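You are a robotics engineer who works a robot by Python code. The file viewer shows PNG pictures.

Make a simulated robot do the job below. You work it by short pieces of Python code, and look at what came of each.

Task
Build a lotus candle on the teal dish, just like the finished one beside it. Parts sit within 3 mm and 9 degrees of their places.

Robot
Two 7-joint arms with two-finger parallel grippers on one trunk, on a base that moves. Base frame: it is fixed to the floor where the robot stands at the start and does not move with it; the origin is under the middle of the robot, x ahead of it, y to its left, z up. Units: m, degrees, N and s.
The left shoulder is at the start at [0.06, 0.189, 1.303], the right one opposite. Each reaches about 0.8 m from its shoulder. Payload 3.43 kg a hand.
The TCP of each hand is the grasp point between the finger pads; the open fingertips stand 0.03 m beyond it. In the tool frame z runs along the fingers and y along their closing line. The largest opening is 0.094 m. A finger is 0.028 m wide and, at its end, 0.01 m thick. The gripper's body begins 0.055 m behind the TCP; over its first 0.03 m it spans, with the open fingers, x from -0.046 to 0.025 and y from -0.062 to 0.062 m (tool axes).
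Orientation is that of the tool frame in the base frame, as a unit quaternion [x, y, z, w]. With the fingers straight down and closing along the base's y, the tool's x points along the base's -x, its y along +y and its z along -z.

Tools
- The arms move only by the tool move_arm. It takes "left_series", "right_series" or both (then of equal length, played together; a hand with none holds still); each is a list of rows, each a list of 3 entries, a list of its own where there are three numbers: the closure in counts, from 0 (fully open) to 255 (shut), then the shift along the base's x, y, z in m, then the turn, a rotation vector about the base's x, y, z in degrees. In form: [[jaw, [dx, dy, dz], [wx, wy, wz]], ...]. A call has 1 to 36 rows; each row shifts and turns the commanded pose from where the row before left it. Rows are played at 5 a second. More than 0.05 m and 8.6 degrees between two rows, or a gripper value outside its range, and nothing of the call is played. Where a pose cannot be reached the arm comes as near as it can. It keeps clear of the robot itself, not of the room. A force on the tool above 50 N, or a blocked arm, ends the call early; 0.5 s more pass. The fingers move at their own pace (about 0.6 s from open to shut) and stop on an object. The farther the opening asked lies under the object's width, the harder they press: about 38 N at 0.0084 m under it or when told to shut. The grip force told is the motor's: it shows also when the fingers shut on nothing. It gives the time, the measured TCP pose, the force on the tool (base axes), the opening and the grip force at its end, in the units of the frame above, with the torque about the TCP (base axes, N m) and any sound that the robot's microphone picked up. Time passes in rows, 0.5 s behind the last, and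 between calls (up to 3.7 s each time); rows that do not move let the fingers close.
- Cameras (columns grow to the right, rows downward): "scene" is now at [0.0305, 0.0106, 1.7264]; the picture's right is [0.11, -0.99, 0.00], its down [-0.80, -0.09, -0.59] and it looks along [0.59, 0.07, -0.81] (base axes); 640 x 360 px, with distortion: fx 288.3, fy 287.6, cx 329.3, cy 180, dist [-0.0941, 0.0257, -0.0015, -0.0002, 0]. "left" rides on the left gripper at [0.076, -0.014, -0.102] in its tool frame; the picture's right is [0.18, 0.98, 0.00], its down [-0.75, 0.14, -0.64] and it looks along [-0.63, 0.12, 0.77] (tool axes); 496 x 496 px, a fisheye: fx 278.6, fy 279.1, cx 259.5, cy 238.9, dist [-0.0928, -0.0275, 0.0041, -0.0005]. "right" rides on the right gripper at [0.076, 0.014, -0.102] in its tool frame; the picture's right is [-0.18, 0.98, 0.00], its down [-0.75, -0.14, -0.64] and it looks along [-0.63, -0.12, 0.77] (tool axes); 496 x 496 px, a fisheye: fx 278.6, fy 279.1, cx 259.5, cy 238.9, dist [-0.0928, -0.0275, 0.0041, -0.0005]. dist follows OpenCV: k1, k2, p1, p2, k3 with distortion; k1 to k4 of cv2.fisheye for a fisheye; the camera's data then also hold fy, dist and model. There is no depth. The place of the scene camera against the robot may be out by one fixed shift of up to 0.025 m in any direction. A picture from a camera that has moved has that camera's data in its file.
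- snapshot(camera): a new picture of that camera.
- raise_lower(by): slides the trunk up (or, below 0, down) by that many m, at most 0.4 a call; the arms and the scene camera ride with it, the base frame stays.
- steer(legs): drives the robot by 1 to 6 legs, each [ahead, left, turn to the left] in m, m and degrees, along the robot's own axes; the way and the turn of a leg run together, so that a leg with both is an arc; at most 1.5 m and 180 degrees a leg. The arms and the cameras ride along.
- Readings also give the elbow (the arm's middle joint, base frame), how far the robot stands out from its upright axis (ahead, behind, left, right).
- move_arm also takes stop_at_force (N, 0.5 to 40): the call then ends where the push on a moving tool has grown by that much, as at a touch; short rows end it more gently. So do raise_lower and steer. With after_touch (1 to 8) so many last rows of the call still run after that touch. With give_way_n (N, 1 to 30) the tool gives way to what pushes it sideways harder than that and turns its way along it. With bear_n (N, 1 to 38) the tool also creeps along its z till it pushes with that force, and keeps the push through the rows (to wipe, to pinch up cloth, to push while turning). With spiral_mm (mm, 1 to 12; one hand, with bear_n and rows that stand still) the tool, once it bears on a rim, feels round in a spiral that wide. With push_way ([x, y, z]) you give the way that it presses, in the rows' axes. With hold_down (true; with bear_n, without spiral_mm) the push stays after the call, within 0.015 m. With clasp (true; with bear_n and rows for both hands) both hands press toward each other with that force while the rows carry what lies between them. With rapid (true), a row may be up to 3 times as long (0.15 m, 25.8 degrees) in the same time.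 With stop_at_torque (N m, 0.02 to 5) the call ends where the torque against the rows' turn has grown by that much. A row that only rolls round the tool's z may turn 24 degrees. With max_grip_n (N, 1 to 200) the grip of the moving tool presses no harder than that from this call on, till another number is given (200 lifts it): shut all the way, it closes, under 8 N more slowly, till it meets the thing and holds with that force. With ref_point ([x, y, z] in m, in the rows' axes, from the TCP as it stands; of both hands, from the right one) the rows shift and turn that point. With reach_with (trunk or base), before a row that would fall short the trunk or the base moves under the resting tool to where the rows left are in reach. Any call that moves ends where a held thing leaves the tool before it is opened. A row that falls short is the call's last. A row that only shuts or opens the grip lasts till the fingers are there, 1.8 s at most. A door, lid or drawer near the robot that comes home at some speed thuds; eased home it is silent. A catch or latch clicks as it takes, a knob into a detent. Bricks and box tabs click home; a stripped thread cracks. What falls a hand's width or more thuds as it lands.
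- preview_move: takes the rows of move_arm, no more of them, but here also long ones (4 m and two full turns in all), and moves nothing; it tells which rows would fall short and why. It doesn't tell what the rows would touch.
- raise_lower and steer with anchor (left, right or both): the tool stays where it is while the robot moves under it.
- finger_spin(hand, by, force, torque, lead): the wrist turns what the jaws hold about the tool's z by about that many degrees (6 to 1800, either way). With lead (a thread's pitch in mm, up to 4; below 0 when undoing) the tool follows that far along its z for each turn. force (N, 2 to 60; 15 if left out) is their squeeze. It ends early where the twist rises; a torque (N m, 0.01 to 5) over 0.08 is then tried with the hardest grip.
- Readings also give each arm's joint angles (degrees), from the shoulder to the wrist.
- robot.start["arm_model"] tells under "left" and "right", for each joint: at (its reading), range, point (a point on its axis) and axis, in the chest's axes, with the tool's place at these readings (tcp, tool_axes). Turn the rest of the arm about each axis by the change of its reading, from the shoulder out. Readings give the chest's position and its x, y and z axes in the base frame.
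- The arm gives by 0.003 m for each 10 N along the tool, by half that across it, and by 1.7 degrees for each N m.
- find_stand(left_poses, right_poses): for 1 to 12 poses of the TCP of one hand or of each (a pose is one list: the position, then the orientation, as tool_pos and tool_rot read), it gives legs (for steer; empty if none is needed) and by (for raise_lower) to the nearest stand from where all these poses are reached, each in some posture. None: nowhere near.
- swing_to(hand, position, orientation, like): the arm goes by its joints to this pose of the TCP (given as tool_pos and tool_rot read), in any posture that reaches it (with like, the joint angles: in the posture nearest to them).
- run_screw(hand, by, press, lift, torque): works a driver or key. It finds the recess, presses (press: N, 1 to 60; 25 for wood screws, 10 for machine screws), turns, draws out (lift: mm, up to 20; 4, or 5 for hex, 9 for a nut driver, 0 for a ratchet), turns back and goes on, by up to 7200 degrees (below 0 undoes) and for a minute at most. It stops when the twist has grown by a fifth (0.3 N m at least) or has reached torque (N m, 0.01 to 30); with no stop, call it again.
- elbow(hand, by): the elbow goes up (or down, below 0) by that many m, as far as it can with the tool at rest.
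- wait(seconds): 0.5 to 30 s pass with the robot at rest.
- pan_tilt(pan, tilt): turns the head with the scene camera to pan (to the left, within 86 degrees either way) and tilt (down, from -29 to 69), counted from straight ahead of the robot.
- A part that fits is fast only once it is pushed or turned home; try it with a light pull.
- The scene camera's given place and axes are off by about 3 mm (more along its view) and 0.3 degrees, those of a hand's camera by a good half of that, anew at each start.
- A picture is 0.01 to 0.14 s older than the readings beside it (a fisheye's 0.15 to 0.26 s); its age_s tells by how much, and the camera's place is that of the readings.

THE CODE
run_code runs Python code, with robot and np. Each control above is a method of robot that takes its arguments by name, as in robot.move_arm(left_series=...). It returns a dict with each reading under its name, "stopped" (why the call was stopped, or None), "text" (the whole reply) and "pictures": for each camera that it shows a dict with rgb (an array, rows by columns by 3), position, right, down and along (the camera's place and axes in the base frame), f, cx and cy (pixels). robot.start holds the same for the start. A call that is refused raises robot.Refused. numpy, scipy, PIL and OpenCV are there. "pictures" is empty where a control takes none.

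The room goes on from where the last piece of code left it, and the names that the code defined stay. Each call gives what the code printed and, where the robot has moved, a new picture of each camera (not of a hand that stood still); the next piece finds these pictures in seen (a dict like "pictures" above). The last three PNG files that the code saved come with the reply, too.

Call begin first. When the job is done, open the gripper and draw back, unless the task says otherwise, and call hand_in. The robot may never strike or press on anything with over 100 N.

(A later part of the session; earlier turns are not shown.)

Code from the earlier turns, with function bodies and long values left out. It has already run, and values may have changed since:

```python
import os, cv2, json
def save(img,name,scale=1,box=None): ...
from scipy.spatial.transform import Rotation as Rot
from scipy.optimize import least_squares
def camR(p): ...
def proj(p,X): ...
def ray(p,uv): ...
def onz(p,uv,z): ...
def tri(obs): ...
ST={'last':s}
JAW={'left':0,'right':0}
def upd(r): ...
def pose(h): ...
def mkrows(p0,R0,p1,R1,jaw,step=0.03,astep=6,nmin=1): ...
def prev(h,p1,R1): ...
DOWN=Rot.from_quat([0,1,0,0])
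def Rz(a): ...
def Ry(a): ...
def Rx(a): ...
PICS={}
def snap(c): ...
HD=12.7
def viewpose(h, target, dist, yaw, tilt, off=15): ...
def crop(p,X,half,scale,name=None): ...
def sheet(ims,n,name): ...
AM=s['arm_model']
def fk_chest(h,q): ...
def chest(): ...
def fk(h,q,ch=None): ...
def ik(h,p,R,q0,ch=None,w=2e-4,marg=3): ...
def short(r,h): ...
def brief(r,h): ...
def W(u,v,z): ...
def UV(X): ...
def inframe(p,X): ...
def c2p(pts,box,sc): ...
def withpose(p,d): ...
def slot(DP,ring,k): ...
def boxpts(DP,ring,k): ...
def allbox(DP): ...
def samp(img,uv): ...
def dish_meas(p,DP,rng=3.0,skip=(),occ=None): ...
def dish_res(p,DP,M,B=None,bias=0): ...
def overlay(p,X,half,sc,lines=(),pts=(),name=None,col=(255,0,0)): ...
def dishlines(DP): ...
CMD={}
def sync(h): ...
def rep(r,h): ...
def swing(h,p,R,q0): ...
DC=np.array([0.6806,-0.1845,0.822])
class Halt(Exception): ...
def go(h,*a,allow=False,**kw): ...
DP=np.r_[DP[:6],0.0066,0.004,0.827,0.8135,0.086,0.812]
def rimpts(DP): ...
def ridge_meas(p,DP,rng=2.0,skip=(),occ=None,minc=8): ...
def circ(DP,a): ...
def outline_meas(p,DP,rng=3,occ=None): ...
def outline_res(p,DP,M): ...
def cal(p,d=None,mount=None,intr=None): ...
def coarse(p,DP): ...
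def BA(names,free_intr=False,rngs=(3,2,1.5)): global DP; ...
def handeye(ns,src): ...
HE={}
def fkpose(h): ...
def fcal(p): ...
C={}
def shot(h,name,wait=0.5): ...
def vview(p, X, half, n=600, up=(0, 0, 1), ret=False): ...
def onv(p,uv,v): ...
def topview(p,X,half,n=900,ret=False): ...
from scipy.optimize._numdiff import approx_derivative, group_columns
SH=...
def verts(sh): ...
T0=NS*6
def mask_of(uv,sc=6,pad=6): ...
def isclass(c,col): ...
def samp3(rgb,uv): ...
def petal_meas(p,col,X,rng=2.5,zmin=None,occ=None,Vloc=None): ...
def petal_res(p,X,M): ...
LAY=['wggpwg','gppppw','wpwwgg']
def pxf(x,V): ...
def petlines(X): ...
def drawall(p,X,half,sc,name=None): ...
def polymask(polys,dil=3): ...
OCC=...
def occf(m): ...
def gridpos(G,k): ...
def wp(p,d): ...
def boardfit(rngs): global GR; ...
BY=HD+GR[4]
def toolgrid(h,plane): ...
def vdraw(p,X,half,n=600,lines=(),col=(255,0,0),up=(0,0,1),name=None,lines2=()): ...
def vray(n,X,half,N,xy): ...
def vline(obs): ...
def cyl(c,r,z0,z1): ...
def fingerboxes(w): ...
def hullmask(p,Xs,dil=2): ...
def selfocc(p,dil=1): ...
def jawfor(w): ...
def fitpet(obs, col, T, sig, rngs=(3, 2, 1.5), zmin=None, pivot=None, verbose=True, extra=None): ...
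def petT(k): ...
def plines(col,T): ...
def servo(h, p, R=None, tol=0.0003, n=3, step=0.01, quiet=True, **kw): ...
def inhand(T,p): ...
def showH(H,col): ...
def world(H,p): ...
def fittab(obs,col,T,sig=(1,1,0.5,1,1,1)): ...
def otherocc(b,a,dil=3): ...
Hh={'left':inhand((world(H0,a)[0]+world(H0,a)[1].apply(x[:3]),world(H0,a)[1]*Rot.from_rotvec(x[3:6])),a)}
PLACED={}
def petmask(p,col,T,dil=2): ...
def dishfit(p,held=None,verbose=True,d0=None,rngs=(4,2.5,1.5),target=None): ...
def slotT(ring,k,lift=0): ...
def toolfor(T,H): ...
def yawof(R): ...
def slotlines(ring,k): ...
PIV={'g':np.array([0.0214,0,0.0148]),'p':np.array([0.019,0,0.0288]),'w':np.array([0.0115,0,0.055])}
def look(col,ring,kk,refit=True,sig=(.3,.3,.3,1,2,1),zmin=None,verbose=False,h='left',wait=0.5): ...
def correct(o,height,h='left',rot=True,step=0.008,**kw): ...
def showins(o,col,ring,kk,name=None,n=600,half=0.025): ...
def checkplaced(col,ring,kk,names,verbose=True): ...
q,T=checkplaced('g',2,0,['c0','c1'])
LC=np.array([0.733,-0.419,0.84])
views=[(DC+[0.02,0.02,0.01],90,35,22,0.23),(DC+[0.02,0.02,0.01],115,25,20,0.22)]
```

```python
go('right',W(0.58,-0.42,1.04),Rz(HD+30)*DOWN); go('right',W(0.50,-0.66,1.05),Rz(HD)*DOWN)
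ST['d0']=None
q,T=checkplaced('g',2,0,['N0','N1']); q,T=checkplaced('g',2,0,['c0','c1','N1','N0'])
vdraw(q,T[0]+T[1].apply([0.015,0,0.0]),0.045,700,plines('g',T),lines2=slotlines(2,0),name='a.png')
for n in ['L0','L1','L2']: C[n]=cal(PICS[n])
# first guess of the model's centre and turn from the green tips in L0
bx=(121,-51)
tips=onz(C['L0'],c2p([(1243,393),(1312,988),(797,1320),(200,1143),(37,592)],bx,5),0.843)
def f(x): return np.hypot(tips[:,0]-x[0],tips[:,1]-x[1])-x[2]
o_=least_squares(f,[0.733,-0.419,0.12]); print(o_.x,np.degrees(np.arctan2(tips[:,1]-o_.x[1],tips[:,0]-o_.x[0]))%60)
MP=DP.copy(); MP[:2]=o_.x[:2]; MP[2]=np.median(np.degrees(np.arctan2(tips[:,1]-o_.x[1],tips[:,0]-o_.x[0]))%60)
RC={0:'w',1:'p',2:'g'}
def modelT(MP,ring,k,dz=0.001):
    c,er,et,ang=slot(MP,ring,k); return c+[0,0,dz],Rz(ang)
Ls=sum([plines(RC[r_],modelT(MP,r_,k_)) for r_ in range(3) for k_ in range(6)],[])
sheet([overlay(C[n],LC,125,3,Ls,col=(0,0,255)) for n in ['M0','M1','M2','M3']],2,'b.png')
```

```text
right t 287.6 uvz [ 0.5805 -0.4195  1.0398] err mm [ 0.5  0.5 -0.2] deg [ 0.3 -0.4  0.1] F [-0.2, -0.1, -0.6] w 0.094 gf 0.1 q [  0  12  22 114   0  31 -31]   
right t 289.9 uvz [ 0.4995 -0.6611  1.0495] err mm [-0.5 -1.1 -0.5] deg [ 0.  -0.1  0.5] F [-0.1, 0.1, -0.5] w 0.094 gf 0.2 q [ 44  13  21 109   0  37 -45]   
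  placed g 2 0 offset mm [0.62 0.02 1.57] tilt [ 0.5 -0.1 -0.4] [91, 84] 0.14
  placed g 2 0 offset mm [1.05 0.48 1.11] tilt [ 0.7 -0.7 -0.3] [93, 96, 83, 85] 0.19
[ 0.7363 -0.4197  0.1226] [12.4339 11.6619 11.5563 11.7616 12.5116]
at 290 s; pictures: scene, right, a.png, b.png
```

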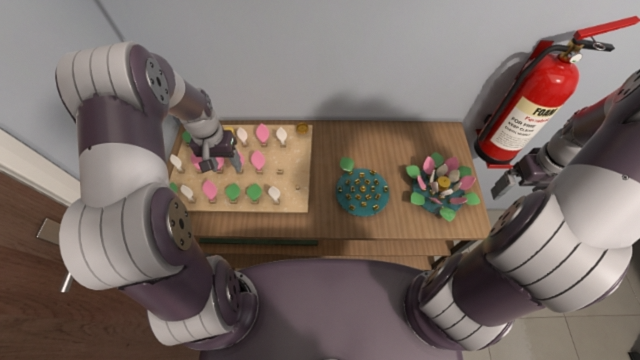

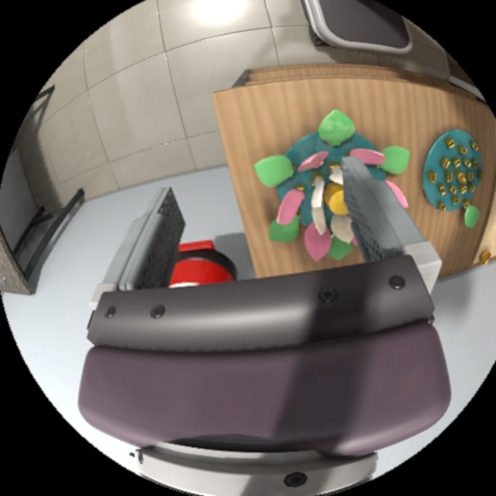

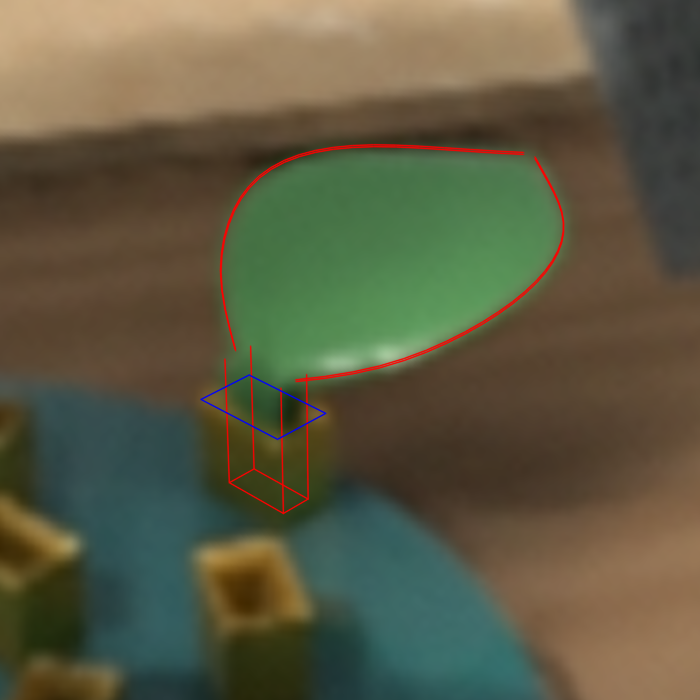

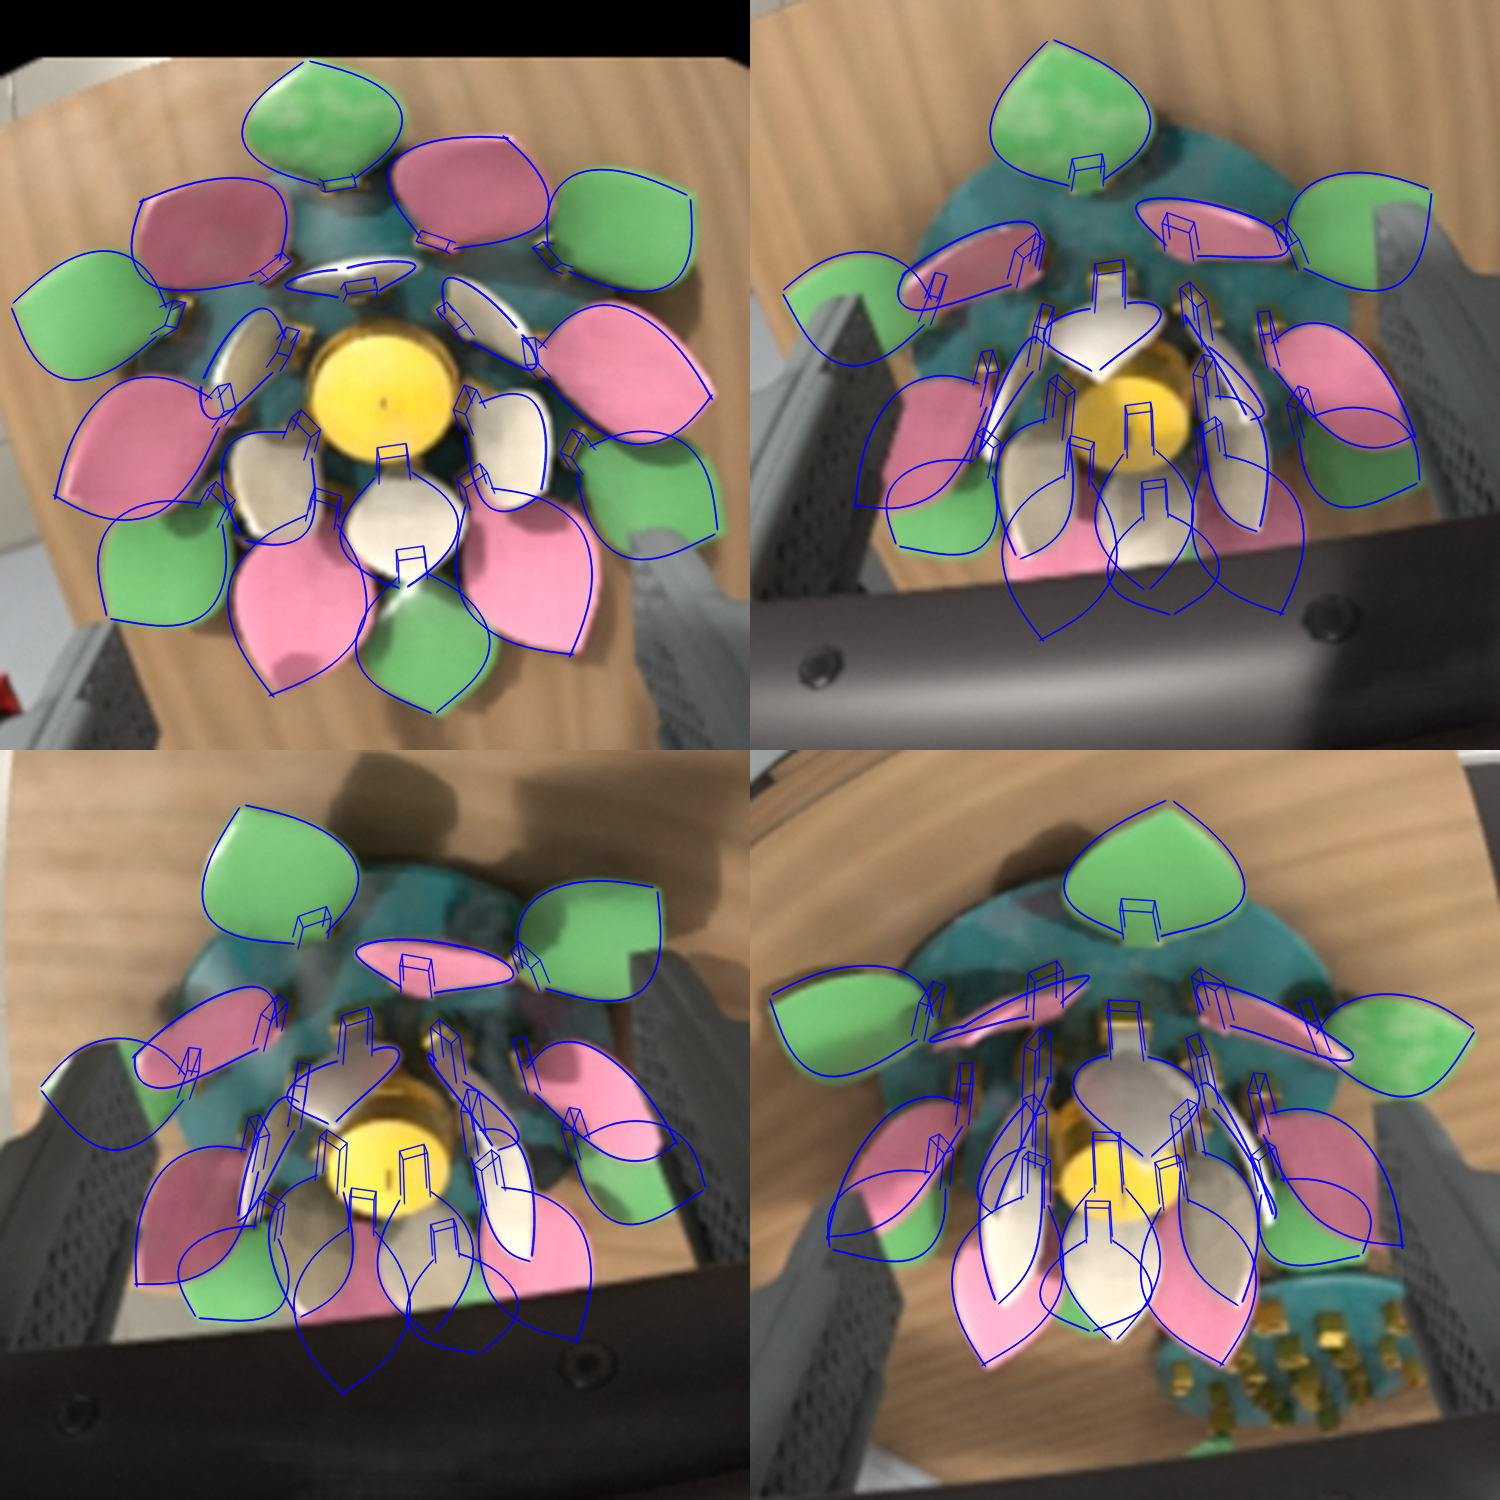

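```python
def lotusfit(names,P0_,rings=None,verbose=True,rngs=(3,2,1.5),free=True):
    # global fit: centre, turn, per ring dz, dr, tilt; per picture offsets
    x=np.r_[P0_[:3],np.tile([0.001,0,0],3),np.zeros(6*len(names))]; x0=x.copy()
    sg=np.r_[.005,.005,3,np.tile([.004,.001,.03],3),np.tile([.0007]*3+[.0012]*3,len(names))]
    Vs={c:verts(SH[c]) for c in 'gpw'}
    def build(x):
        P=P0_.copy(); P[:3]=x[:3]; X={}
        for r_ in range(3):
            for k_ in range(6):
                c,er,et,ang=slot(P,r_,k_); dz,dr,tl=x[3+3*r_:6+3*r_]
                X[r_,k_]=(Rz(ang)*Rot.from_rotvec([0,tl,0])).apply(Vs[RC[r_]])+c+er*dr+[0,0,dz]
        return P,X,[withpose(C[n],x[12+6*j:18+6*j]) for j,n in enumerate(names)]
    for n in names:
        if 'fl' not in C[n]: C[n]['fl']=cv2.GaussianBlur(C[n]['rgb'].astype(np.float32),(0,0),0.5)
    for rng in rngs:
        P,X,Q=build(x); obs=[]; OO=[]
        for j,q in enumerate(Q):
            base=selfocc(C[names[j]],2) if 'fp' in q else OCC['right']
            mk={k:hullmask(q,[X[k][:T0]],1) for k in X}; dist={k:np.linalg.norm(X[k][:T0].mean(0)-q['position']) for k in X}
            cm=hullmask(q,[np.vstack(cyl(P[:2],0.021,0.84,0.868))],1); dc=np.linalg.norm(np.r_[P[:2],0.86]-q['position'])
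            for k in X:
                occ=base.copy()
                for k2 in X:
                    if k2!=k and (dist[k2]<dist[k] or k2[0]==k[0]): occ|=mk[k2]
                if dc<dist[k]: occ|=cm
                M=petal_meas(q,RC[k[0]],X[k],rng,0.004,occf(occ),Vs[RC[k[0]]])
                if len(M)>5: obs.append((j,k,M))
            allm=base|cm
            for k in X: allm=allm|mk[k]
            OO.append(outline_meas(q,P,rng+1,occ=cv2.dilate(allm.astype(np.uint8),np.ones((7,7),np.uint8))>0))
        n=sum(len(M) for _,_,M in obs)+sum(map(len,OO))
        def f(x):
            P,X,Q=build(x); return np.concatenate([petal_res(Q[j],X[k],M)/0.5 for j,k,M in obs]+[outline_res(q,P,O)/0.5 for q,O in zip(Q,OO) if len(O)]+[(x-x0)/sg])
        for it in range(2):
            r=f(x); J=approx_derivative(f,x,method='2-point',abs_step=1e-6,f0=r); w=np.ones(len(r)); w[:n]=1/np.sqrt(1+(r[:n]/max(1,rng/1.5))**2); A=J*w[:,None]; x=x-np.linalg.solve(A.T@A,A.T@(r*w))
    print('centre',x[:3],'n',n,[len(O) for O in OO],'med',np.median(np.abs(f(x)[:n]))*.5)
    for r_ in range(3): print(RC[r_],'dz %.2f dr %.2f tilt %.1f'%(x[3+3*r_]*1000,x[4+3*r_]*1000,np.degrees(x[5+3*r_])))
    return build(x)
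mn=['M0','M1','M2','M3','L0','L1','L2']
MP,MX,MQ=lotusfit(mn,MP)
Ls=cyl(MP[:2],0.0185,0.868,0.868)+cyl(MP[:2],0.0213,0.842,0.852)
sheet([vdraw(q,np.r_[MP[:2],0.858],0.035,480,Ls) for q in MQ[1:]],3,'a.png')
```

```text
centre [ 0.7353 -0.4191 12.0556] n 6233 [0, 4, 3, 4, 0, 7, 9] med 0.15966520332781692
w dz 2.51 dr -0.00 tilt -1.3
p dz 2.95 dr -0.52 tilt -0.7
g dz 2.78 dr -0.29 tilt -1.7
at 290 s; pictures: a.png
```

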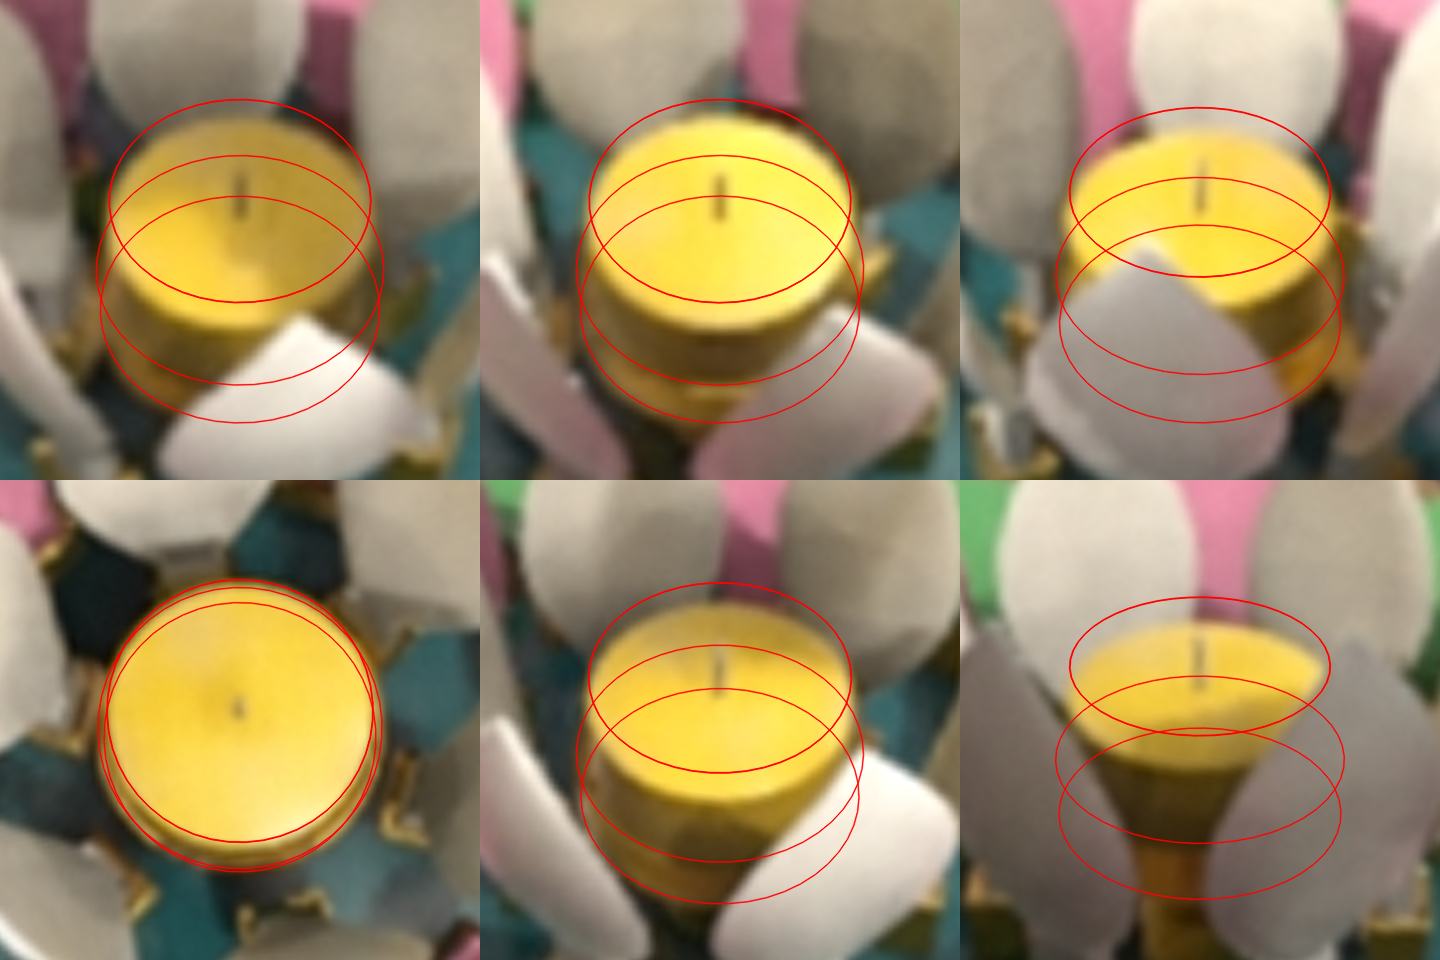

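```python
WID={'g':0.046,'p':0.0444,'w':0.0345}
def curyaw(h='left'):
    q=ST['last'][h+'_joint angles']; est=q[6]+q[0]+q[4]*0.8+ST['last']['robot x, y, heading'][2]; y=yawof(CMD[h][1])
    return y+360*round((est-y)/360)
def shoulder():
    cp,cR=chest(); return cp+cR.apply(AM['left']['point'][1])
def bestyaw(p,R):
    d=np.asarray(p)-shoulder(); az=np.degrees(np.arctan2(d[1],d[0])); y=yawof(R); return y+360*round((az-y)/360),az
def travel(p,R,h='left',step=0.035,quiet=True):
    # straight path with the yaw unwound the way that joint 7 allows
    y0=curyaw(); y1,az=bestyaw(p,R); p0,R0=CMD[h]; p=np.asarray(p,float)
    A0=Rz(-y0)*R0; A1=Rz(-y1)*R; dA=(A1*A0.inv()).as_rotvec()
    n=max(1,int(np.ceil(max(np.linalg.norm(p-p0)/step,(abs(y1-y0)+np.degrees(np.linalg.norm(dA)))/8))))
    rows=[]; Rp=R0
    for i in range(1,n+1):
        f=i/n; Ri=Rz(y0+f*(y1-y0))*Rot.from_rotvec(dA*f)*A0
        rows.append([int(JAW[h]),[float(x) for x in (p-p0)/n],[float(x) for x in (Ri*Rp.inv()).as_rotvec(degrees=True)]]); Rp=Ri
    while rows:
        r=upd(robot.move_arm(**{h+'_series':rows[:36]})); rows=rows[36:]
        if r['stopped'] or short(r,h): sync(h); rep(r,h); raise Halt('travel')
    CMD[h]=(p,R)
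    if not quiet: rep(r,h)
    return r
def canreach(p,R,ch=None,marg=2):
    cp,cR=ch or chest(); d=np.asarray(p)-(cp+cR.apply(AM['left']['point'][1])); az=np.degrees(np.arctan2(d[1],d[0])); y=yawof(R); q7=(y-az+180)%360-180
    q,e1,e2=ik('left',np.asarray(p)-HE['left','fk'][0][3:],R,[az-HD,45,20,75,0,35,q7],ch,marg=marg); return (e1<3e-4 and e2<0.2),np.round(q).astype(int)
def graspfor(col,T,tilt=0,below=0.010,dx=0.0):
    Y=Rz(T[1].as_euler('xyz',degrees=True)[2]); R=Y*Ry(-tilt)*DOWN
    c=T[0]+T[1].apply(PIV[col]); return c-R.apply([dx,0,0.031-below]),R
def pick_edge(k,tilt=0,below=0.010,dx=0.0,gap=0.007,grip=10):
    col=LAY[k[0]][k[1]]; T=petT(k); T=(T[0]+ST.get('boff',0),Rz(BY)); h='left'
    gp,gR=graspfor(col,T,tilt,below,dx)
    for z in (0,0.045):
        ok,q=canreach(gp+[0,0,z],gR)
        if not ok: raise Halt('not in reach %s'%q)
    JAW[h]=jawfor(WID[col]+gap)
    travel([gp[0],gp[1],ST.get('ztr',0.965)],gR); go(h,gp+[0,0,0.042],gR,quiet=True)
    a=shot(h,'p0'); T1,info=fitpet([(a,selfocc(a))],col,T,[2.5,2.5,0.5,0.5,0.5,0.8],rngs=(5,3,2,1.5),zmin=0.004)
    if info['n'][0]<45 or info['med']>0.35: raise Halt('poor fit')
    gp,_=graspfor(col,(T1[0],Rz(BY)),tilt,below,dx)
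    go(h,CMD[h][0]+gp+[0,0,0.014]-a['fp'],step=0.01,stop_at_force=4,quiet=True)
    for it in range(4):
        a=shot(h,'p1'); T1,info=fitpet([(a,selfocc(a))],col,(T1[0],Rz(BY)),[2,2,0.5,0.5,0.5,0.8],zmin=0.004,verbose=False)
        gp,_=graspfor(col,(T1[0],Rz(BY)),tilt,below,dx); e=gp-a['fp']; et=gR.inv().apply(e)*1000
        print('  to go (tool axes, mm)',np.round(et,2),info['n'],round(info['med'],2))
        if info['n'][0]<35 or info['med']>0.35: raise Halt('poor fit')
        if it>0 and abs(et[1])<0.45 and abs(et[0])<1.5 and abs(et[2])<1.5: break
        go(h,CMD[h][0]+e,step=0.005,stop_at_force=4,quiet=True)
    a=C['p1']; H0=inhand(T1,a)
    r=go(h,jaw=255,max_grip_n=grip,tail=5,quiet=True); print('  grip',r['left_grip_width'],r['left_grip_force'],r['left_mean force'])
    if abs(r['left_grip_width']-WID[col]+0.001)>0.003: raise Halt('odd grip width')
    go(h,CMD[h][0]+[0,0,0.018],step=0.003,stop_at_force=6,quiet=True); go(h,CMD[h][0]+[0,0,0.014],step=0.007,quiet=True)
    a=shot(h,'p4'); T4,info=fitpet([(a,selfocc(a))],col,world(H0,a),[.6,.6,.4,1,3,1.5],pivot=PIV[col]); Hh[h]=inhand(T4,a); showH(Hh[h],col)
    if info['n'][0]<35 or info['med']>0.35: raise Halt('poor in-hand fit')
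    ST['held']=col; GONE.add(k)
    return vdraw(a,T4[0]+T4[1].apply([0.015,0,0.01]),0.045,450,plines(col,T4),up=W(1,0,0))
GONE={(1,0)}
def place(ring,kk,openw=None,floor=-0.0135):
    col=ST['held']; h='left'; S=slotT(ring,kk,0.002); ims=[]
    p,R=toolfor(S,Hh[h])
    for z in (0,0.05):
        ok,q=canreach(p+[0,0,z],R,marg=1)
        if not ok: raise Halt('slot not in reach %s'%q)
    zt=ST.get('ztr',0.965)
    go(h,[*CMD[h][0][:2],max(zt,CMD[h][0][2])],quiet=True); travel([p[0],p[1],zt],R); go(h,p+[0,0,0.04],R,quiet=True,step=0.015)
    ST['d0']=None
    a=shot(h,'i0'); q=dishfit(a,(col,Hh[h]),rngs=(5,4,2.5,1.5)); ST['d0']=q['d']*[1,1,1,0,0,0]
    o=look(col,ring,kk); Hh[h]=o['H']; correct(o,0.009)
    o=look(col,ring,kk); Hh[h]=o['H']; correct(o,0.003)
    return insert(ring,kk,openw,floor)
def insert(ring,kk,openw=None,floor=-0.0135):
    col=ST['held']; h='left'; ims=[]
    for it in range(4):
        o=look(col,ring,kk,refit=False)
        if o['q']['nfit'][0]<15 or o['q']['med']>0.25: raise Halt('poor dish fit')
        if np.abs(o['e'][:2]).max()<0.0005 and np.abs(o['rv']).max()<1.5: break
        correct(o,0.0028)
    ims.append(showins(o,col,ring,kk,n=450))
    r=correct(o,-0.005,rot=False,step=0.0015,stop_at_force=3,allow=True)
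    o=look(col,ring,kk,zmin=-0.004)
    if not r['ok'] or o['e'][2]>-0.003 or np.abs(o['rv']).max()>4:
        ims.append(showins(o,col,ring,kk,n=450)); sheet(ims,2,'a.png'); raise Halt('entry not clean')
    r=go(h,CMD[h][0]+[0,0,floor+0.001-o['e'][2]],step=0.0015,stop_at_force=3,allow=True,quiet=True)
    o=look(col,ring,kk,zmin=0.002); ims.append(showins(o,col,ring,kk,n=450))
    if o['e'][2]>-0.0105 or np.abs(o['rv']).max()>6: sheet(ims,2,'a.png'); raise Halt('not deep enough')
    return ims+release(ring,kk,openw)
def release(ring,kk,openw=None):
    col=ST['held']; h='left'
    go(h,jaw=jawfor(openw or WID[col]+0.007),tail=3,quiet=True); ST['held']=None
    go(h,CMD[h][0]+[0,0,0.02],step=0.005,quiet=True,stop_at_force=4); shot(h,'c0')
    go(h,CMD[h][0]+[0,0,0.03],quiet=True); shot(h,'c1')
    q,T=checkplaced(col,ring,kk,['c0','c1'])
    go(h,[*CMD[h][0][:2],max(ST.get('ztr',0.965),CMD[h][0][2])],quiet=True)
    return [vdraw(q,T[0]+T[1].apply([0.015,0,0.01]),0.05,450,plines(col,T),up=slot(DP,ring,kk)[1],lines2=slotlines(ring,kk))]
im=pick_edge((0,1)); im.save('a.png')
```

```text
fit [94] med 0.15 d mm [-1.97  0.07 -0.24] deg [-0.   0.3  0.1] sd [0.16 0.21 0.31] [0.5 0.4 0.5]
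  to go (tool axes, mm) [-0.4  -0.25 14.62] [87] 0.12
  to go (tool axes, mm) [ 0.19 -0.06 -0.14] [68] 0.19
  grip 0.0448 10.8 [0.4, 0.65, 1.3]
  fit [73] med 0.16 d mm [-0.09  0.03 -0.39] deg [ 0.8 -1.2  0.6] sd [0.13 0.09 0.22] [0.5 0.5 0.3]
  widest point in tool [ 0.32 -0.22 21.25] tab bottom [21.28 -0.02 50.91] turn [ 0.7 -0.9  0.5]
at 302 s; pictures: scene, left, a.png
```

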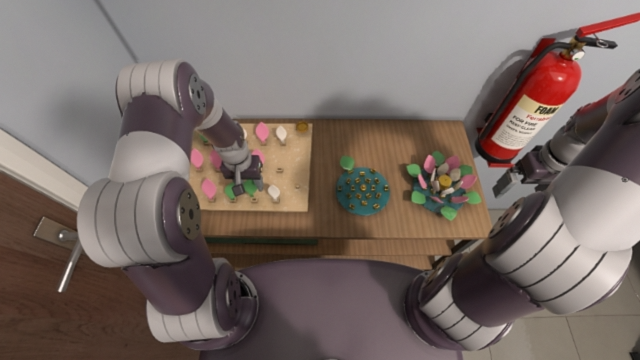

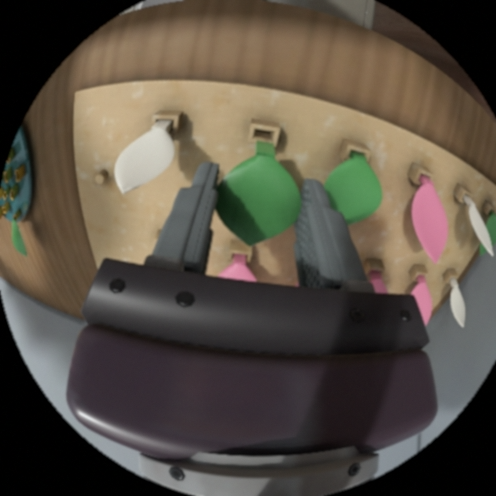

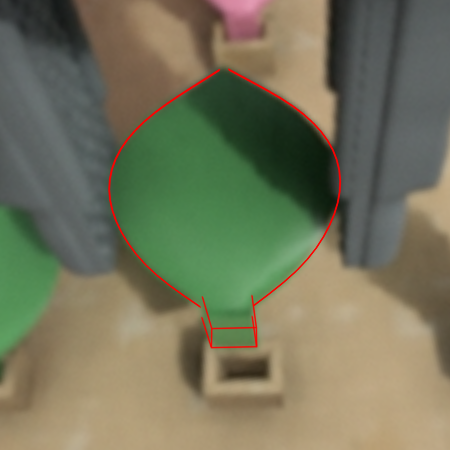

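```python
sheet(place(2,1),3,'a.png')
```

```text
dish (66, 28) med 0.12 d [ 0.15 -1.07 -0.  ] [ 0.   -0.   -0.06]
  tab rad/tan/height mm [ 0.05 -0.07 29.74] tilt [-0.3  0.  -0.3] | dish (67, 33) 0.09 [ 0.2 -1.1  0.1] | pet ([69], 0.22, array([-0.2,  0.2, -0.2])) F [0.16, -0.25, 0.0]
  tab rad/tan/height mm [-0.29 -1.69  8.21] tilt [-1.8 -0.4 -0.4] | dish (56, 28) 0.12 [ 0.  -1.1 -0.4] | pet ([64], 0.37, array([-1.5, -0.5,  0. ])) F [0.17, -0.16, 0.08]
  tab rad/tan/height mm [-0.12  0.14  3.32] tilt [-0.2 -0.   0.1] | dish (57, 28) 0.11 [ 0.9 -1.   0.4] | pet  F [-0.29, 0.18, -0.33]
  tab rad/tan/height mm [ 1.1   0.15 -6.32] tilt [-0.5 -1.6 -1.1] | dish (53, 23) 0.10 [ 1.2 -1.   0.1] | pet ([55], 0.42, array([-0.3, -1.6, -1.3])) F [0.8, -0.17, 0.59]
left t 314.1 uvz [ 0.6214 -0.2351  0.8643] err mm [0. 0. 0.] deg [0. 0. 0.] F [0.7, -0.4, -0.5] w 0.0448 gf 10.0 q [-27  38  41  73   3  27 114] STOP stopped in row 5 (left hand): the force on the tool changed by as much as was asked; the commanded pose now lies on the row's line, as far along as the tool got  
  tab rad/tan/height mm [  0.6   -0.06 -10.01] tilt [-0.8 -0.3 -0.7] | dish (50, 25) 0.10 [ 0.6 -0.7 -0.3] | pet ([51], 0.33, array([-0.5, -0.3, -0.9])) F [0.64, -0.79, -0.89]
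Traceback (most recent call last):
  File "code47", line 1, in <module>
    sheet(place(2,1),3,'a.png')
          ~~~~~^^^^^
  File "code46", line 71, in place
    return insert(ring,kk,openw,floor)
  File "code46", line 86, in insert
    if o['e'][2]>-0.0105 or np.abs(o['rv']).max()>6: sheet(ims,2,'a.png'); raise Halt('not deep enough')
                                                                           ^^^^^^^^^^^^^^^^^^^^^^^^^^^^^
Halt: not deep enough
at 315 s; pictures: scene, left, a.png
```

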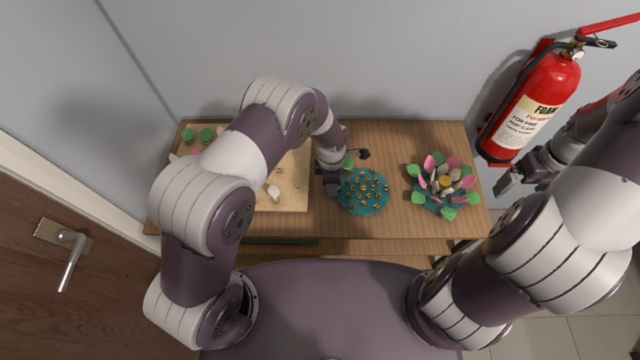

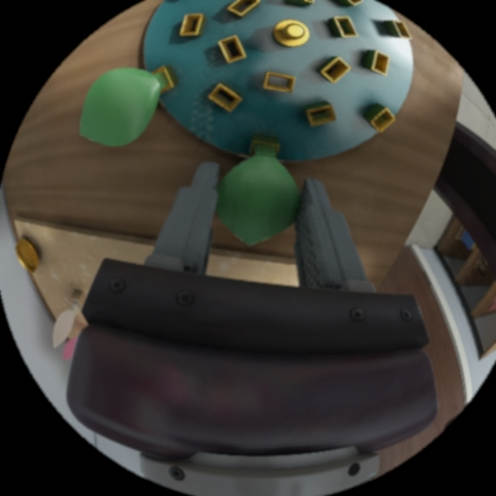

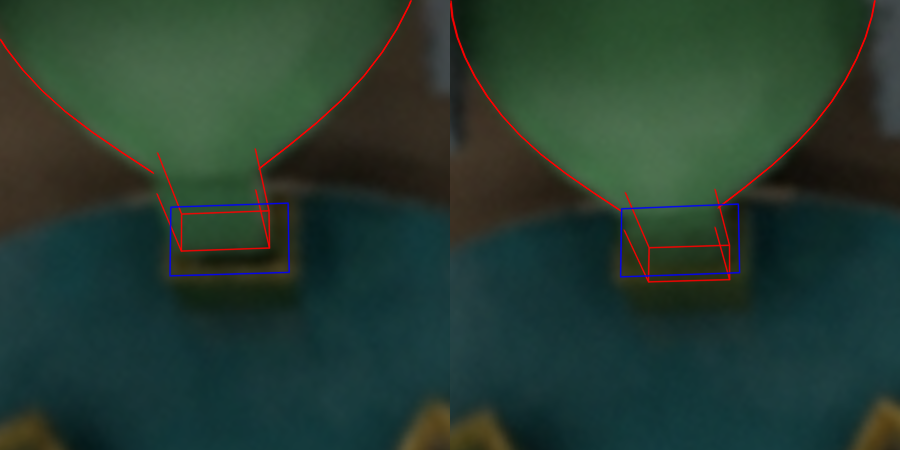

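```python
r=go('left',CMD['left'][0]+[0,0,-0.0035],step=0.001,stop_at_force=4,allow=True)
o=look('g',2,1,zmin=0.002)
print(r['text'][-300:])
if o['e'][2]<-0.0115: sheet(release(2,1),1,'a.png')
```

```text
left t 315.8 uvz [ 0.6214 -0.2349  0.864 ] err mm [0. 0. 0.] deg [0. 0. 0.] F [1.0, -1.0, -1.0] w 0.0448 gf 10.3 q [-27  38  41  73   3  27 114] STOP stopped in row 3 (left hand): the force on the tool changed by as much as was asked; the commanded pose now lies on the row's line, as far along as the tool got  
  tab rad/tan/height mm [  0.9    0.11 -10.56] tilt [-0.6 -0.6 -0.9] | dish (52, 18) 0.10 [ 0.3 -1.3  0. ] | pet ([49], 0.34, array([-0.3, -0.6, -1. ])) F [0.88, -1.09, -0.07]
.2394, -0.1814, 1.1747]
chest axes: [[0.976, 0.2176, -0.0014], [-0.2176, 0.976, 0.0014], [0.0017, -0.001, 1.0]]
head pan, tilt: [0.0, 59.9]
stopped in row 3 (left hand): the force on the tool changed by as much as was asked; the commanded pose now lies on the row's line, as far along as the tool got
at 316 s; pictures: scene
```

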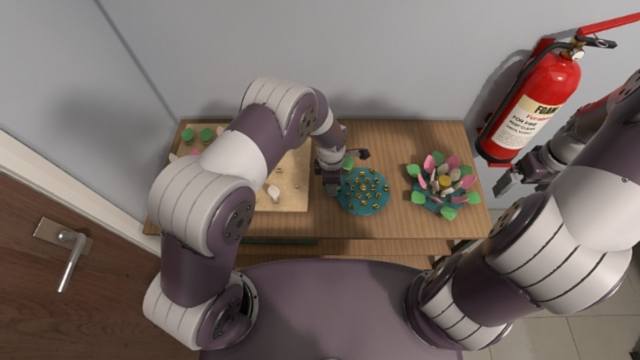

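```python
ims=release(2,1)
for n in ['c0','c1']:
    q=dishfit(C[n],d0=ST['d0'])
    for kk in (0,1):
        T,info=fitpet([(q,selfocc(q))],'g',slotT(2,kk,0.0015),[0.3,0.3,3,1,1.5,2],zmin=0.004)
sheet(ims,1,'a.png')
```

```text
placed g 2 1 offset mm [ 0.6  -0.1   3.34] tilt [-1.4 -2.2 -1.1] [93, 94] 0.17
  dish (53, 24) med 0.09 d [ 0.95 -0.81  0.13] [ 0.02 -0.01 -0.08]
  fit [94] med 0.14 d mm [0.23 0.12 1.14] deg [ 0.7 -0.7  0.8] sd [0.19 0.2  0.45] [0.7 0.7 0.5]
  fit [94] med 0.17 d mm [0.48 0.07 2.01] deg [-1.  -1.4 -1.3] sd [0.19 0.2  0.41] [0.6 0.7 0.5]
  dish (60, 30) med 0.11 d [ 1.27 -1.66  0.9 ] [-0.   -0.02 -0.09]
  fit [96] med 0.14 d mm [0.22 0.22 1.42] deg [ 0.3 -0.7  0.5] sd [0.2 0.2 0.5] [0.8 0.8 0.5]
  fit [91] med 0.16 d mm [ 0.08 -0.1   3.17] deg [-0.5 -0.7 -0.7] sd [0.2  0.22 0.48] [0.8 0.8 0.6]
at 321 s; pictures: scene, left, a.png
```

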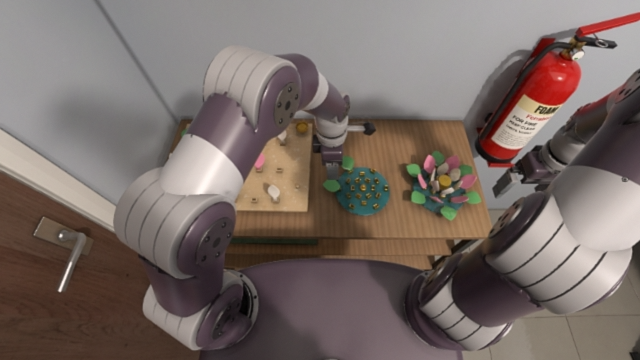

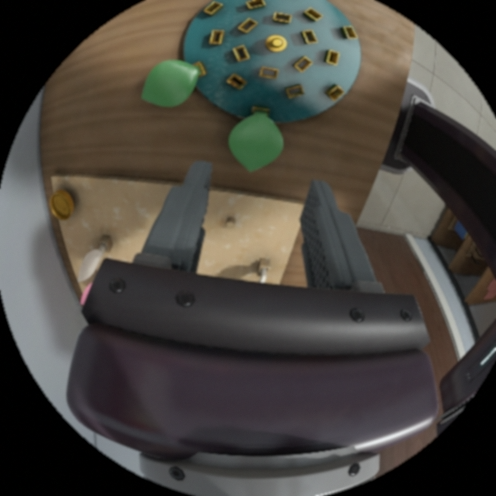

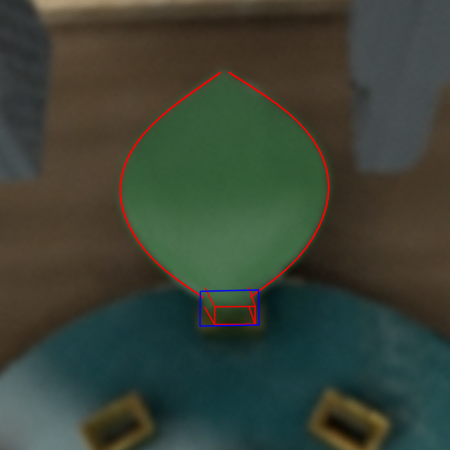

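```python
def place(ring,kk,openw=None,floor=-0.0135):
    col=ST['held']; h='left'; S=slotT(ring,kk,0.002); ims=[]
    p,R=toolfor(S,Hh[h])
    for z in (0,0.05):
        ok,q=canreach(p+[0,0,z],R,marg=1)
        if not ok: raise Halt('slot not in reach %s'%q)
    zt=ST.get('ztr',0.965)
    go(h,[*CMD[h][0][:2],max(zt,CMD[h][0][2])],quiet=True); travel([p[0],p[1],zt],R); go(h,p+[0,0,0.04],R,quiet=True,step=0.015)
    ST['d0']=None
    a=shot(h,'i0'); q=dishfit(a,(col,Hh[h]),rngs=(5,4,2.5,1.5),verbose=False); ST['d0']=q['d']*[1,1,1,0,0,0]
    o=look(col,ring,kk,sig=(.2,.2,.15,.7,1.5,.7))
    if o['info']['med']<0.28 and np.degrees(np.abs(o['info']['x'][3:]).max())<3: Hh[h]=o['H']
    else: raise Halt('part may have moved in the hand')
    correct(o,0.009)
    o=look(col,ring,kk,refit=False); correct(o,0.003)
    return insert(ring,kk,openw,floor)
def insert(ring,kk,openw=None,floor=-0.0135):
    col=ST['held']; h='left'; ims=[]
    for it in range(4):
        o=look(col,ring,kk,refit=False)
        if o['q']['nfit'][0]<15 or o['q']['med']>0.25: raise Halt('poor dish fit')
        if np.abs(o['e'][:2]).max()<0.0005 and np.abs(o['rv']).max()<1.5: break
        correct(o,0.0028)
    ims.append(showins(o,col,ring,kk,n=450))
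    r=correct(o,-0.005,rot=False,step=0.0015,stop_at_force=3,allow=True)
    o=look(col,ring,kk,zmin=-0.004,sig=(.2,.2,.15,.7,2,.7))
    if not r['ok'] or o['e'][2]>-0.003 or np.abs(o['rv']).max()>4:
        ims.append(showins(o,col,ring,kk,n=450)); sheet(ims,2,'a.png'); raise Halt('entry not clean')
    lat=-0.5*o['S'][1].apply([o['e'][0],o['e'][1],0])
    r=go(h,CMD[h][0]+lat+[0,0,floor-o['e'][2]],step=0.0015,stop_at_force=3,allow=True,quiet=True)
    o=look(col,ring,kk,zmin=0.002,sig=(.2,.2,.15,.7,2,.7)); ims.append(showins(o,col,ring,kk,n=450))
    if o['e'][2]>-0.010 or np.abs(o['rv']).max()>6: sheet(ims,2,'a.png'); raise Halt('not deep enough')
    return ims+release(ring,kk,openw)
def rep(r,h):
    p,R=pose(h); c,Rc=CMD[h]
    print(h,'t',r.get('clock'),'uvz',UV(p),'F',r[h+'_contact_force'],'w',r[h+'_grip_width'],'gf',r[h+'_grip_force'],'q',np.round(r[h+'_joint angles']).astype(int),('STOP '+str(r['stopped'])[:70]) if r['stopped'] else '',short(r,h) or '', [(k,r[k]) for k in r if 'sound' in k or 'heard' in k or 'microph' in k] or '')
im=pick_edge((0,2)); sheet([im]+place(2,2),4,'a.png')
```

```text
fit [95] med 0.12 d mm [ 0.79 -0.61 -0.53] deg [ 0.1  0.4 -0.5] sd [0.16 0.21 0.31] [0.5 0.4 0.5]
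  to go (tool axes, mm) [-0.18  0.66 14.9 ] [93] 0.16
  to go (tool axes, mm) [ 0.56 -0.39 -0.25] [67] 0.13
  grip 0.0447 10.0 [0.13, 0.54, 0.96]
  fit [70] med 0.19 d mm [-0.11  0.33  0.21] deg [ 1.  -0.6  0.7] sd [0.13 0.09 0.22] [0.5 0.5 0.3]
  widest point in tool [ 0.66 -0.25 20.51] tab bottom [21.78  0.15 50.05] turn [ 1.1 -0.6  0.4]
  tab rad/tan/height mm [ 0.46 -0.66 28.82] tilt [ 0.1 -1.4  0.2] | dish (67, 32) 0.07 [-0.2  0.1  0.8] | pet ([67], 0.21, array([ 0.1, -1.2,  0.5])) F [0.14, 0.25, 0.15]
  tab rad/tan/height mm [ 0.   -0.3   8.45] tilt [0.3 0.3 0.2] | dish (63, 31) 0.10 [-0.3 -0.4  0.7] | pet  F [-0.13, -0.11, 0.22]
  tab rad/tan/height mm [ 0.17 -0.29  3.49] tilt [0.3 0.3 0.2] | dish (60, 30) 0.12 [-0.4 -0.4  0.8] | pet  F [0.21, 0.03, 0.52]
left t 348.6 uvz [ 0.5398 -0.2827  0.8719] F [0.5, 0.6, -0.9] w 0.0447 gf 9.6 q [ -41   30   44   85   -4   18 -166] STOP stopped in row 6 (left hand): the force on the tool changed by as much  
  tab rad/tan/height mm [ 0.62  0.33 -2.9 ] tilt [ 0.3 -2.   0.6] | dish (59, 29) 0.12 [-0.6 -0.2  0.1] | pet ([49], 0.24, array([-0.1, -2.3,  0.3])) F [-0.17, 0.36, -0.1]
Traceback (most recent call last):
  File "code50", line 37, in <module>
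    im=pick_edge((0,2)); sheet([im]+place(2,2),4,'a.png')
                                    ~~~~~^^^^^
  File "code50", line 16, in place
    return insert(ring,kk,openw,floor)
  File "code50", line 28, in insert
    ims.append(showins(o,col,ring,kk,n=450)); sheet(ims,2,'a.png'); raise Halt('entry not clean')
                                                                    ^^^^^^^^^^^^^^^^^^^^^^^^^^^^^
Halt: entry not clean
at 349 s; pictures: scene, left, a.png
```

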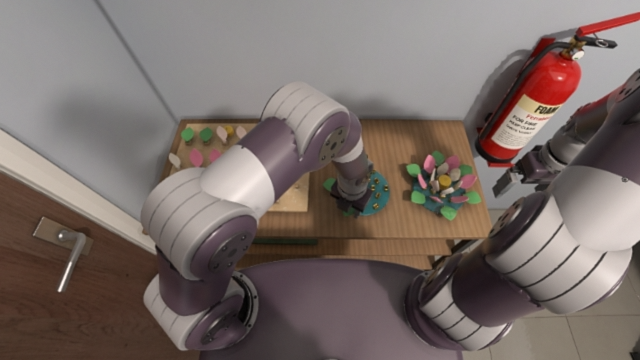

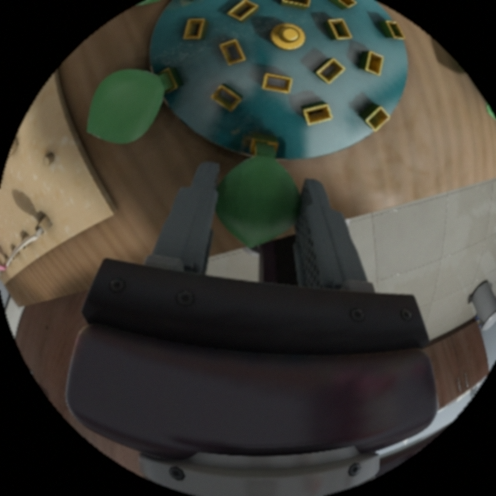

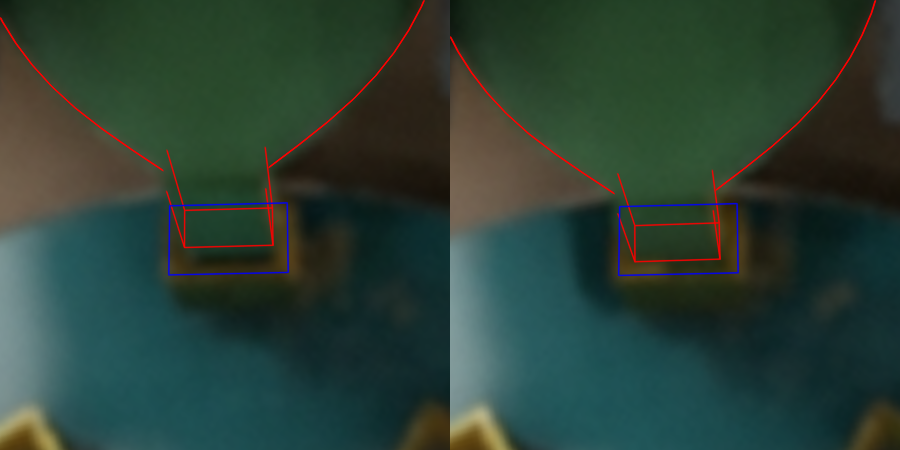

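```python
o=look('g',2,2,refit=False)
r=correct(o,-0.006,rot=False,step=0.001,stop_at_force=4,allow=True)
o=look('g',2,2,zmin=-0.004,sig=(.2,.2,.15,.7,2,.7)); ims=[showins(o,'g',2,2,n=450)]
if r['ok']:
    r=go('left',CMD['left'][0]+[0,0,-0.0135-o['e'][2]],step=0.0015,stop_at_force=4,allow=True)
    o=look('g',2,2,zmin=0.002,sig=(.2,.2,.15,.7,2,.7)); ims.append(showins(o,'g',2,2,n=450))
sheet(ims,2,'a.png')
```

```text
tab rad/tan/height mm [-0.5   0.49 -2.14] tilt [0.3 0.4 0.3] | dish (61, 29) 0.13 [-0.7 -0.1  0.1] | pet  F [0.12, -0.23, -0.28]
  tab rad/tan/height mm [ 0.76 -0.44 -6.06] tilt [ 0.2 -0.8  0.6] | dish (60, 29) 0.11 [-0.  -0.1  0.5] | pet ([51], 0.2, array([-0.2, -1.1,  0.4])) F [0.62, -0.97, -0.48]
left t 352.7 uvz [ 0.539  -0.2815  0.8647] F [0.9, -0.3, 0.0] w 0.0447 gf 9.4 q [ -40   31   45   85   -4   17 -166] STOP stopped in row 5 (left hand): the force on the tool changed by as much  
  tab rad/tan/height mm [ 0.53 -0.31 -9.51] tilt [0.2 0.7 0.2] | dish (59, 27) 0.12 [-0.6 -0.4  0.5] | pet ([51], 0.2, array([-0.2,  0.3, -0.1])) F [0.32, -0.42, -0.88]
at 353 s; pictures: scene, left, a.png
```

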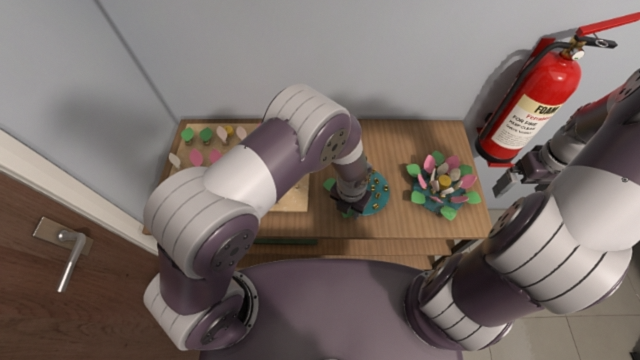

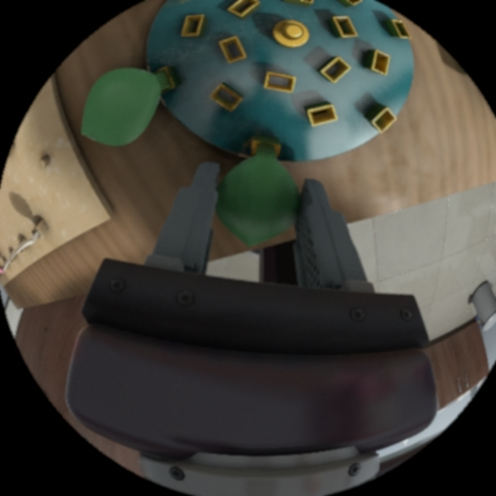

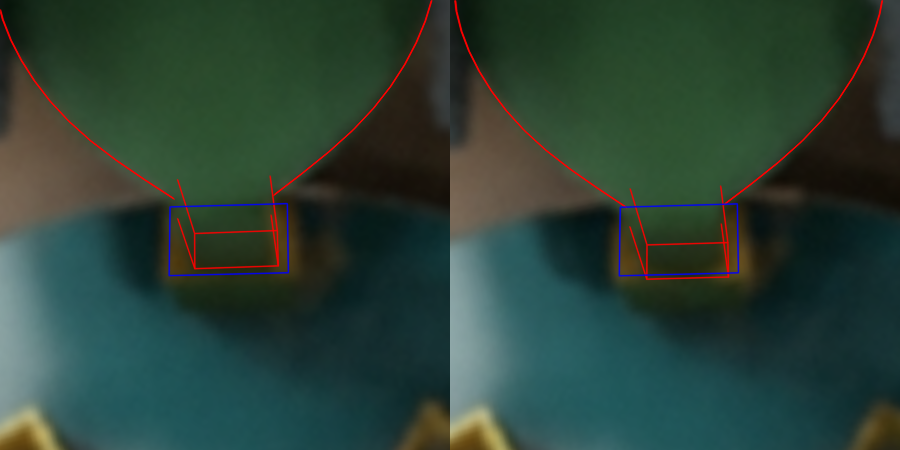

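```python
for i in range(7):
    r=go('left',CMD['left'][0]+[0,0,-0.0007],tail=3,quiet=True)
    o=look('g',2,2,refit=False,wait=0)
    print(i,r['left_mean force'],r['left_wrist_torque'],round(fkpose('left')[0][2],4),r['left_tool_pos'][2],[l for l in r['text'].split('\n') if 'sound' in l or 'click' in l])
    if r['left_mean force'][2]>5: break
o=look('g',2,2,zmin=0.002,sig=(.3,.3,.5,.7,2,.7))
```

```text
tab rad/tan/height mm [ 0.73 -0.19 -9.86] tilt [0.4 0.2 0.3] | dish (59, 27) 0.13 [-0.6 -0.3  0.2] | pet  F [-1.33, -1.02, 1.02]
0 [-1.33, -1.02, 1.02] [-0.05, 0.06, -0.01] 0.8653 0.8645 []
  tab rad/tan/height mm [  0.79  -0.15 -10.28] tilt [0.3 0.3 0.3] | dish (60, 26) 0.12 [-0.8 -0.   0.3] | pet  F [-0.5, -0.08, 1.61]
1 [-0.5, -0.08, 1.61] [-0.01, -0.01, -0.03] 0.8647 0.8656 []
  tab rad/tan/height mm [  0.94  -0.25 -10.57] tilt [0.4 0.3 0.2] | dish (59, 25) 0.13 [-0.6 -0.4  0.3] | pet  F [-0.91, -0.66, 2.41]
2 [-0.91, -0.66, 2.41] [-0.07, 0.05, -0.03] 0.8644 0.8653 []
  tab rad/tan/height mm [  1.1   -0.29 -10.99] tilt [0.4 0.2 0.2] | dish (58, 28) 0.13 [-1.8  0.4 -0.1] | pet  F [-2.48, -0.68, 4.54]
3 [-2.48, -0.68, 4.54] [-0.05, 0.07, -0.03] 0.8644 0.8629 []
  tab rad/tan/height mm [  1.09  -0.3  -11.18] tilt [0.4 0.3 0.2] | dish (58, 29) 0.12 [-1.9  0.3 -0.3] | pet  F [-1.98, -0.82, 4.46]
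4 [-1.98, -0.82, 4.46] [-0.02, 0.04, -0.01] 0.8644 0.8626 []
  tab rad/tan/height mm [  1.29  -0.07 -11.94] tilt [0.2 0.1 0.3] | dish (59, 28) 0.13 [-1.5  0.7  0.3] | pet  F [-2.91, 1.15, 6.55]
5 [-2.91, 1.15, 6.55] [0.02, 0.04, -0.02] 0.8632 0.8626 []
  tab rad/tan/height mm [  0.49  -0.18 -11.62] tilt [0.1 1.7 0.5] | dish (59, 27) 0.13 [-2.3  0.7 -0.5] | pet ([46], 0.21, array([-0.2,  1.4,  0.1])) F [-2.37, 0.66, 5.26]
at 359 s; pictures: scene
```

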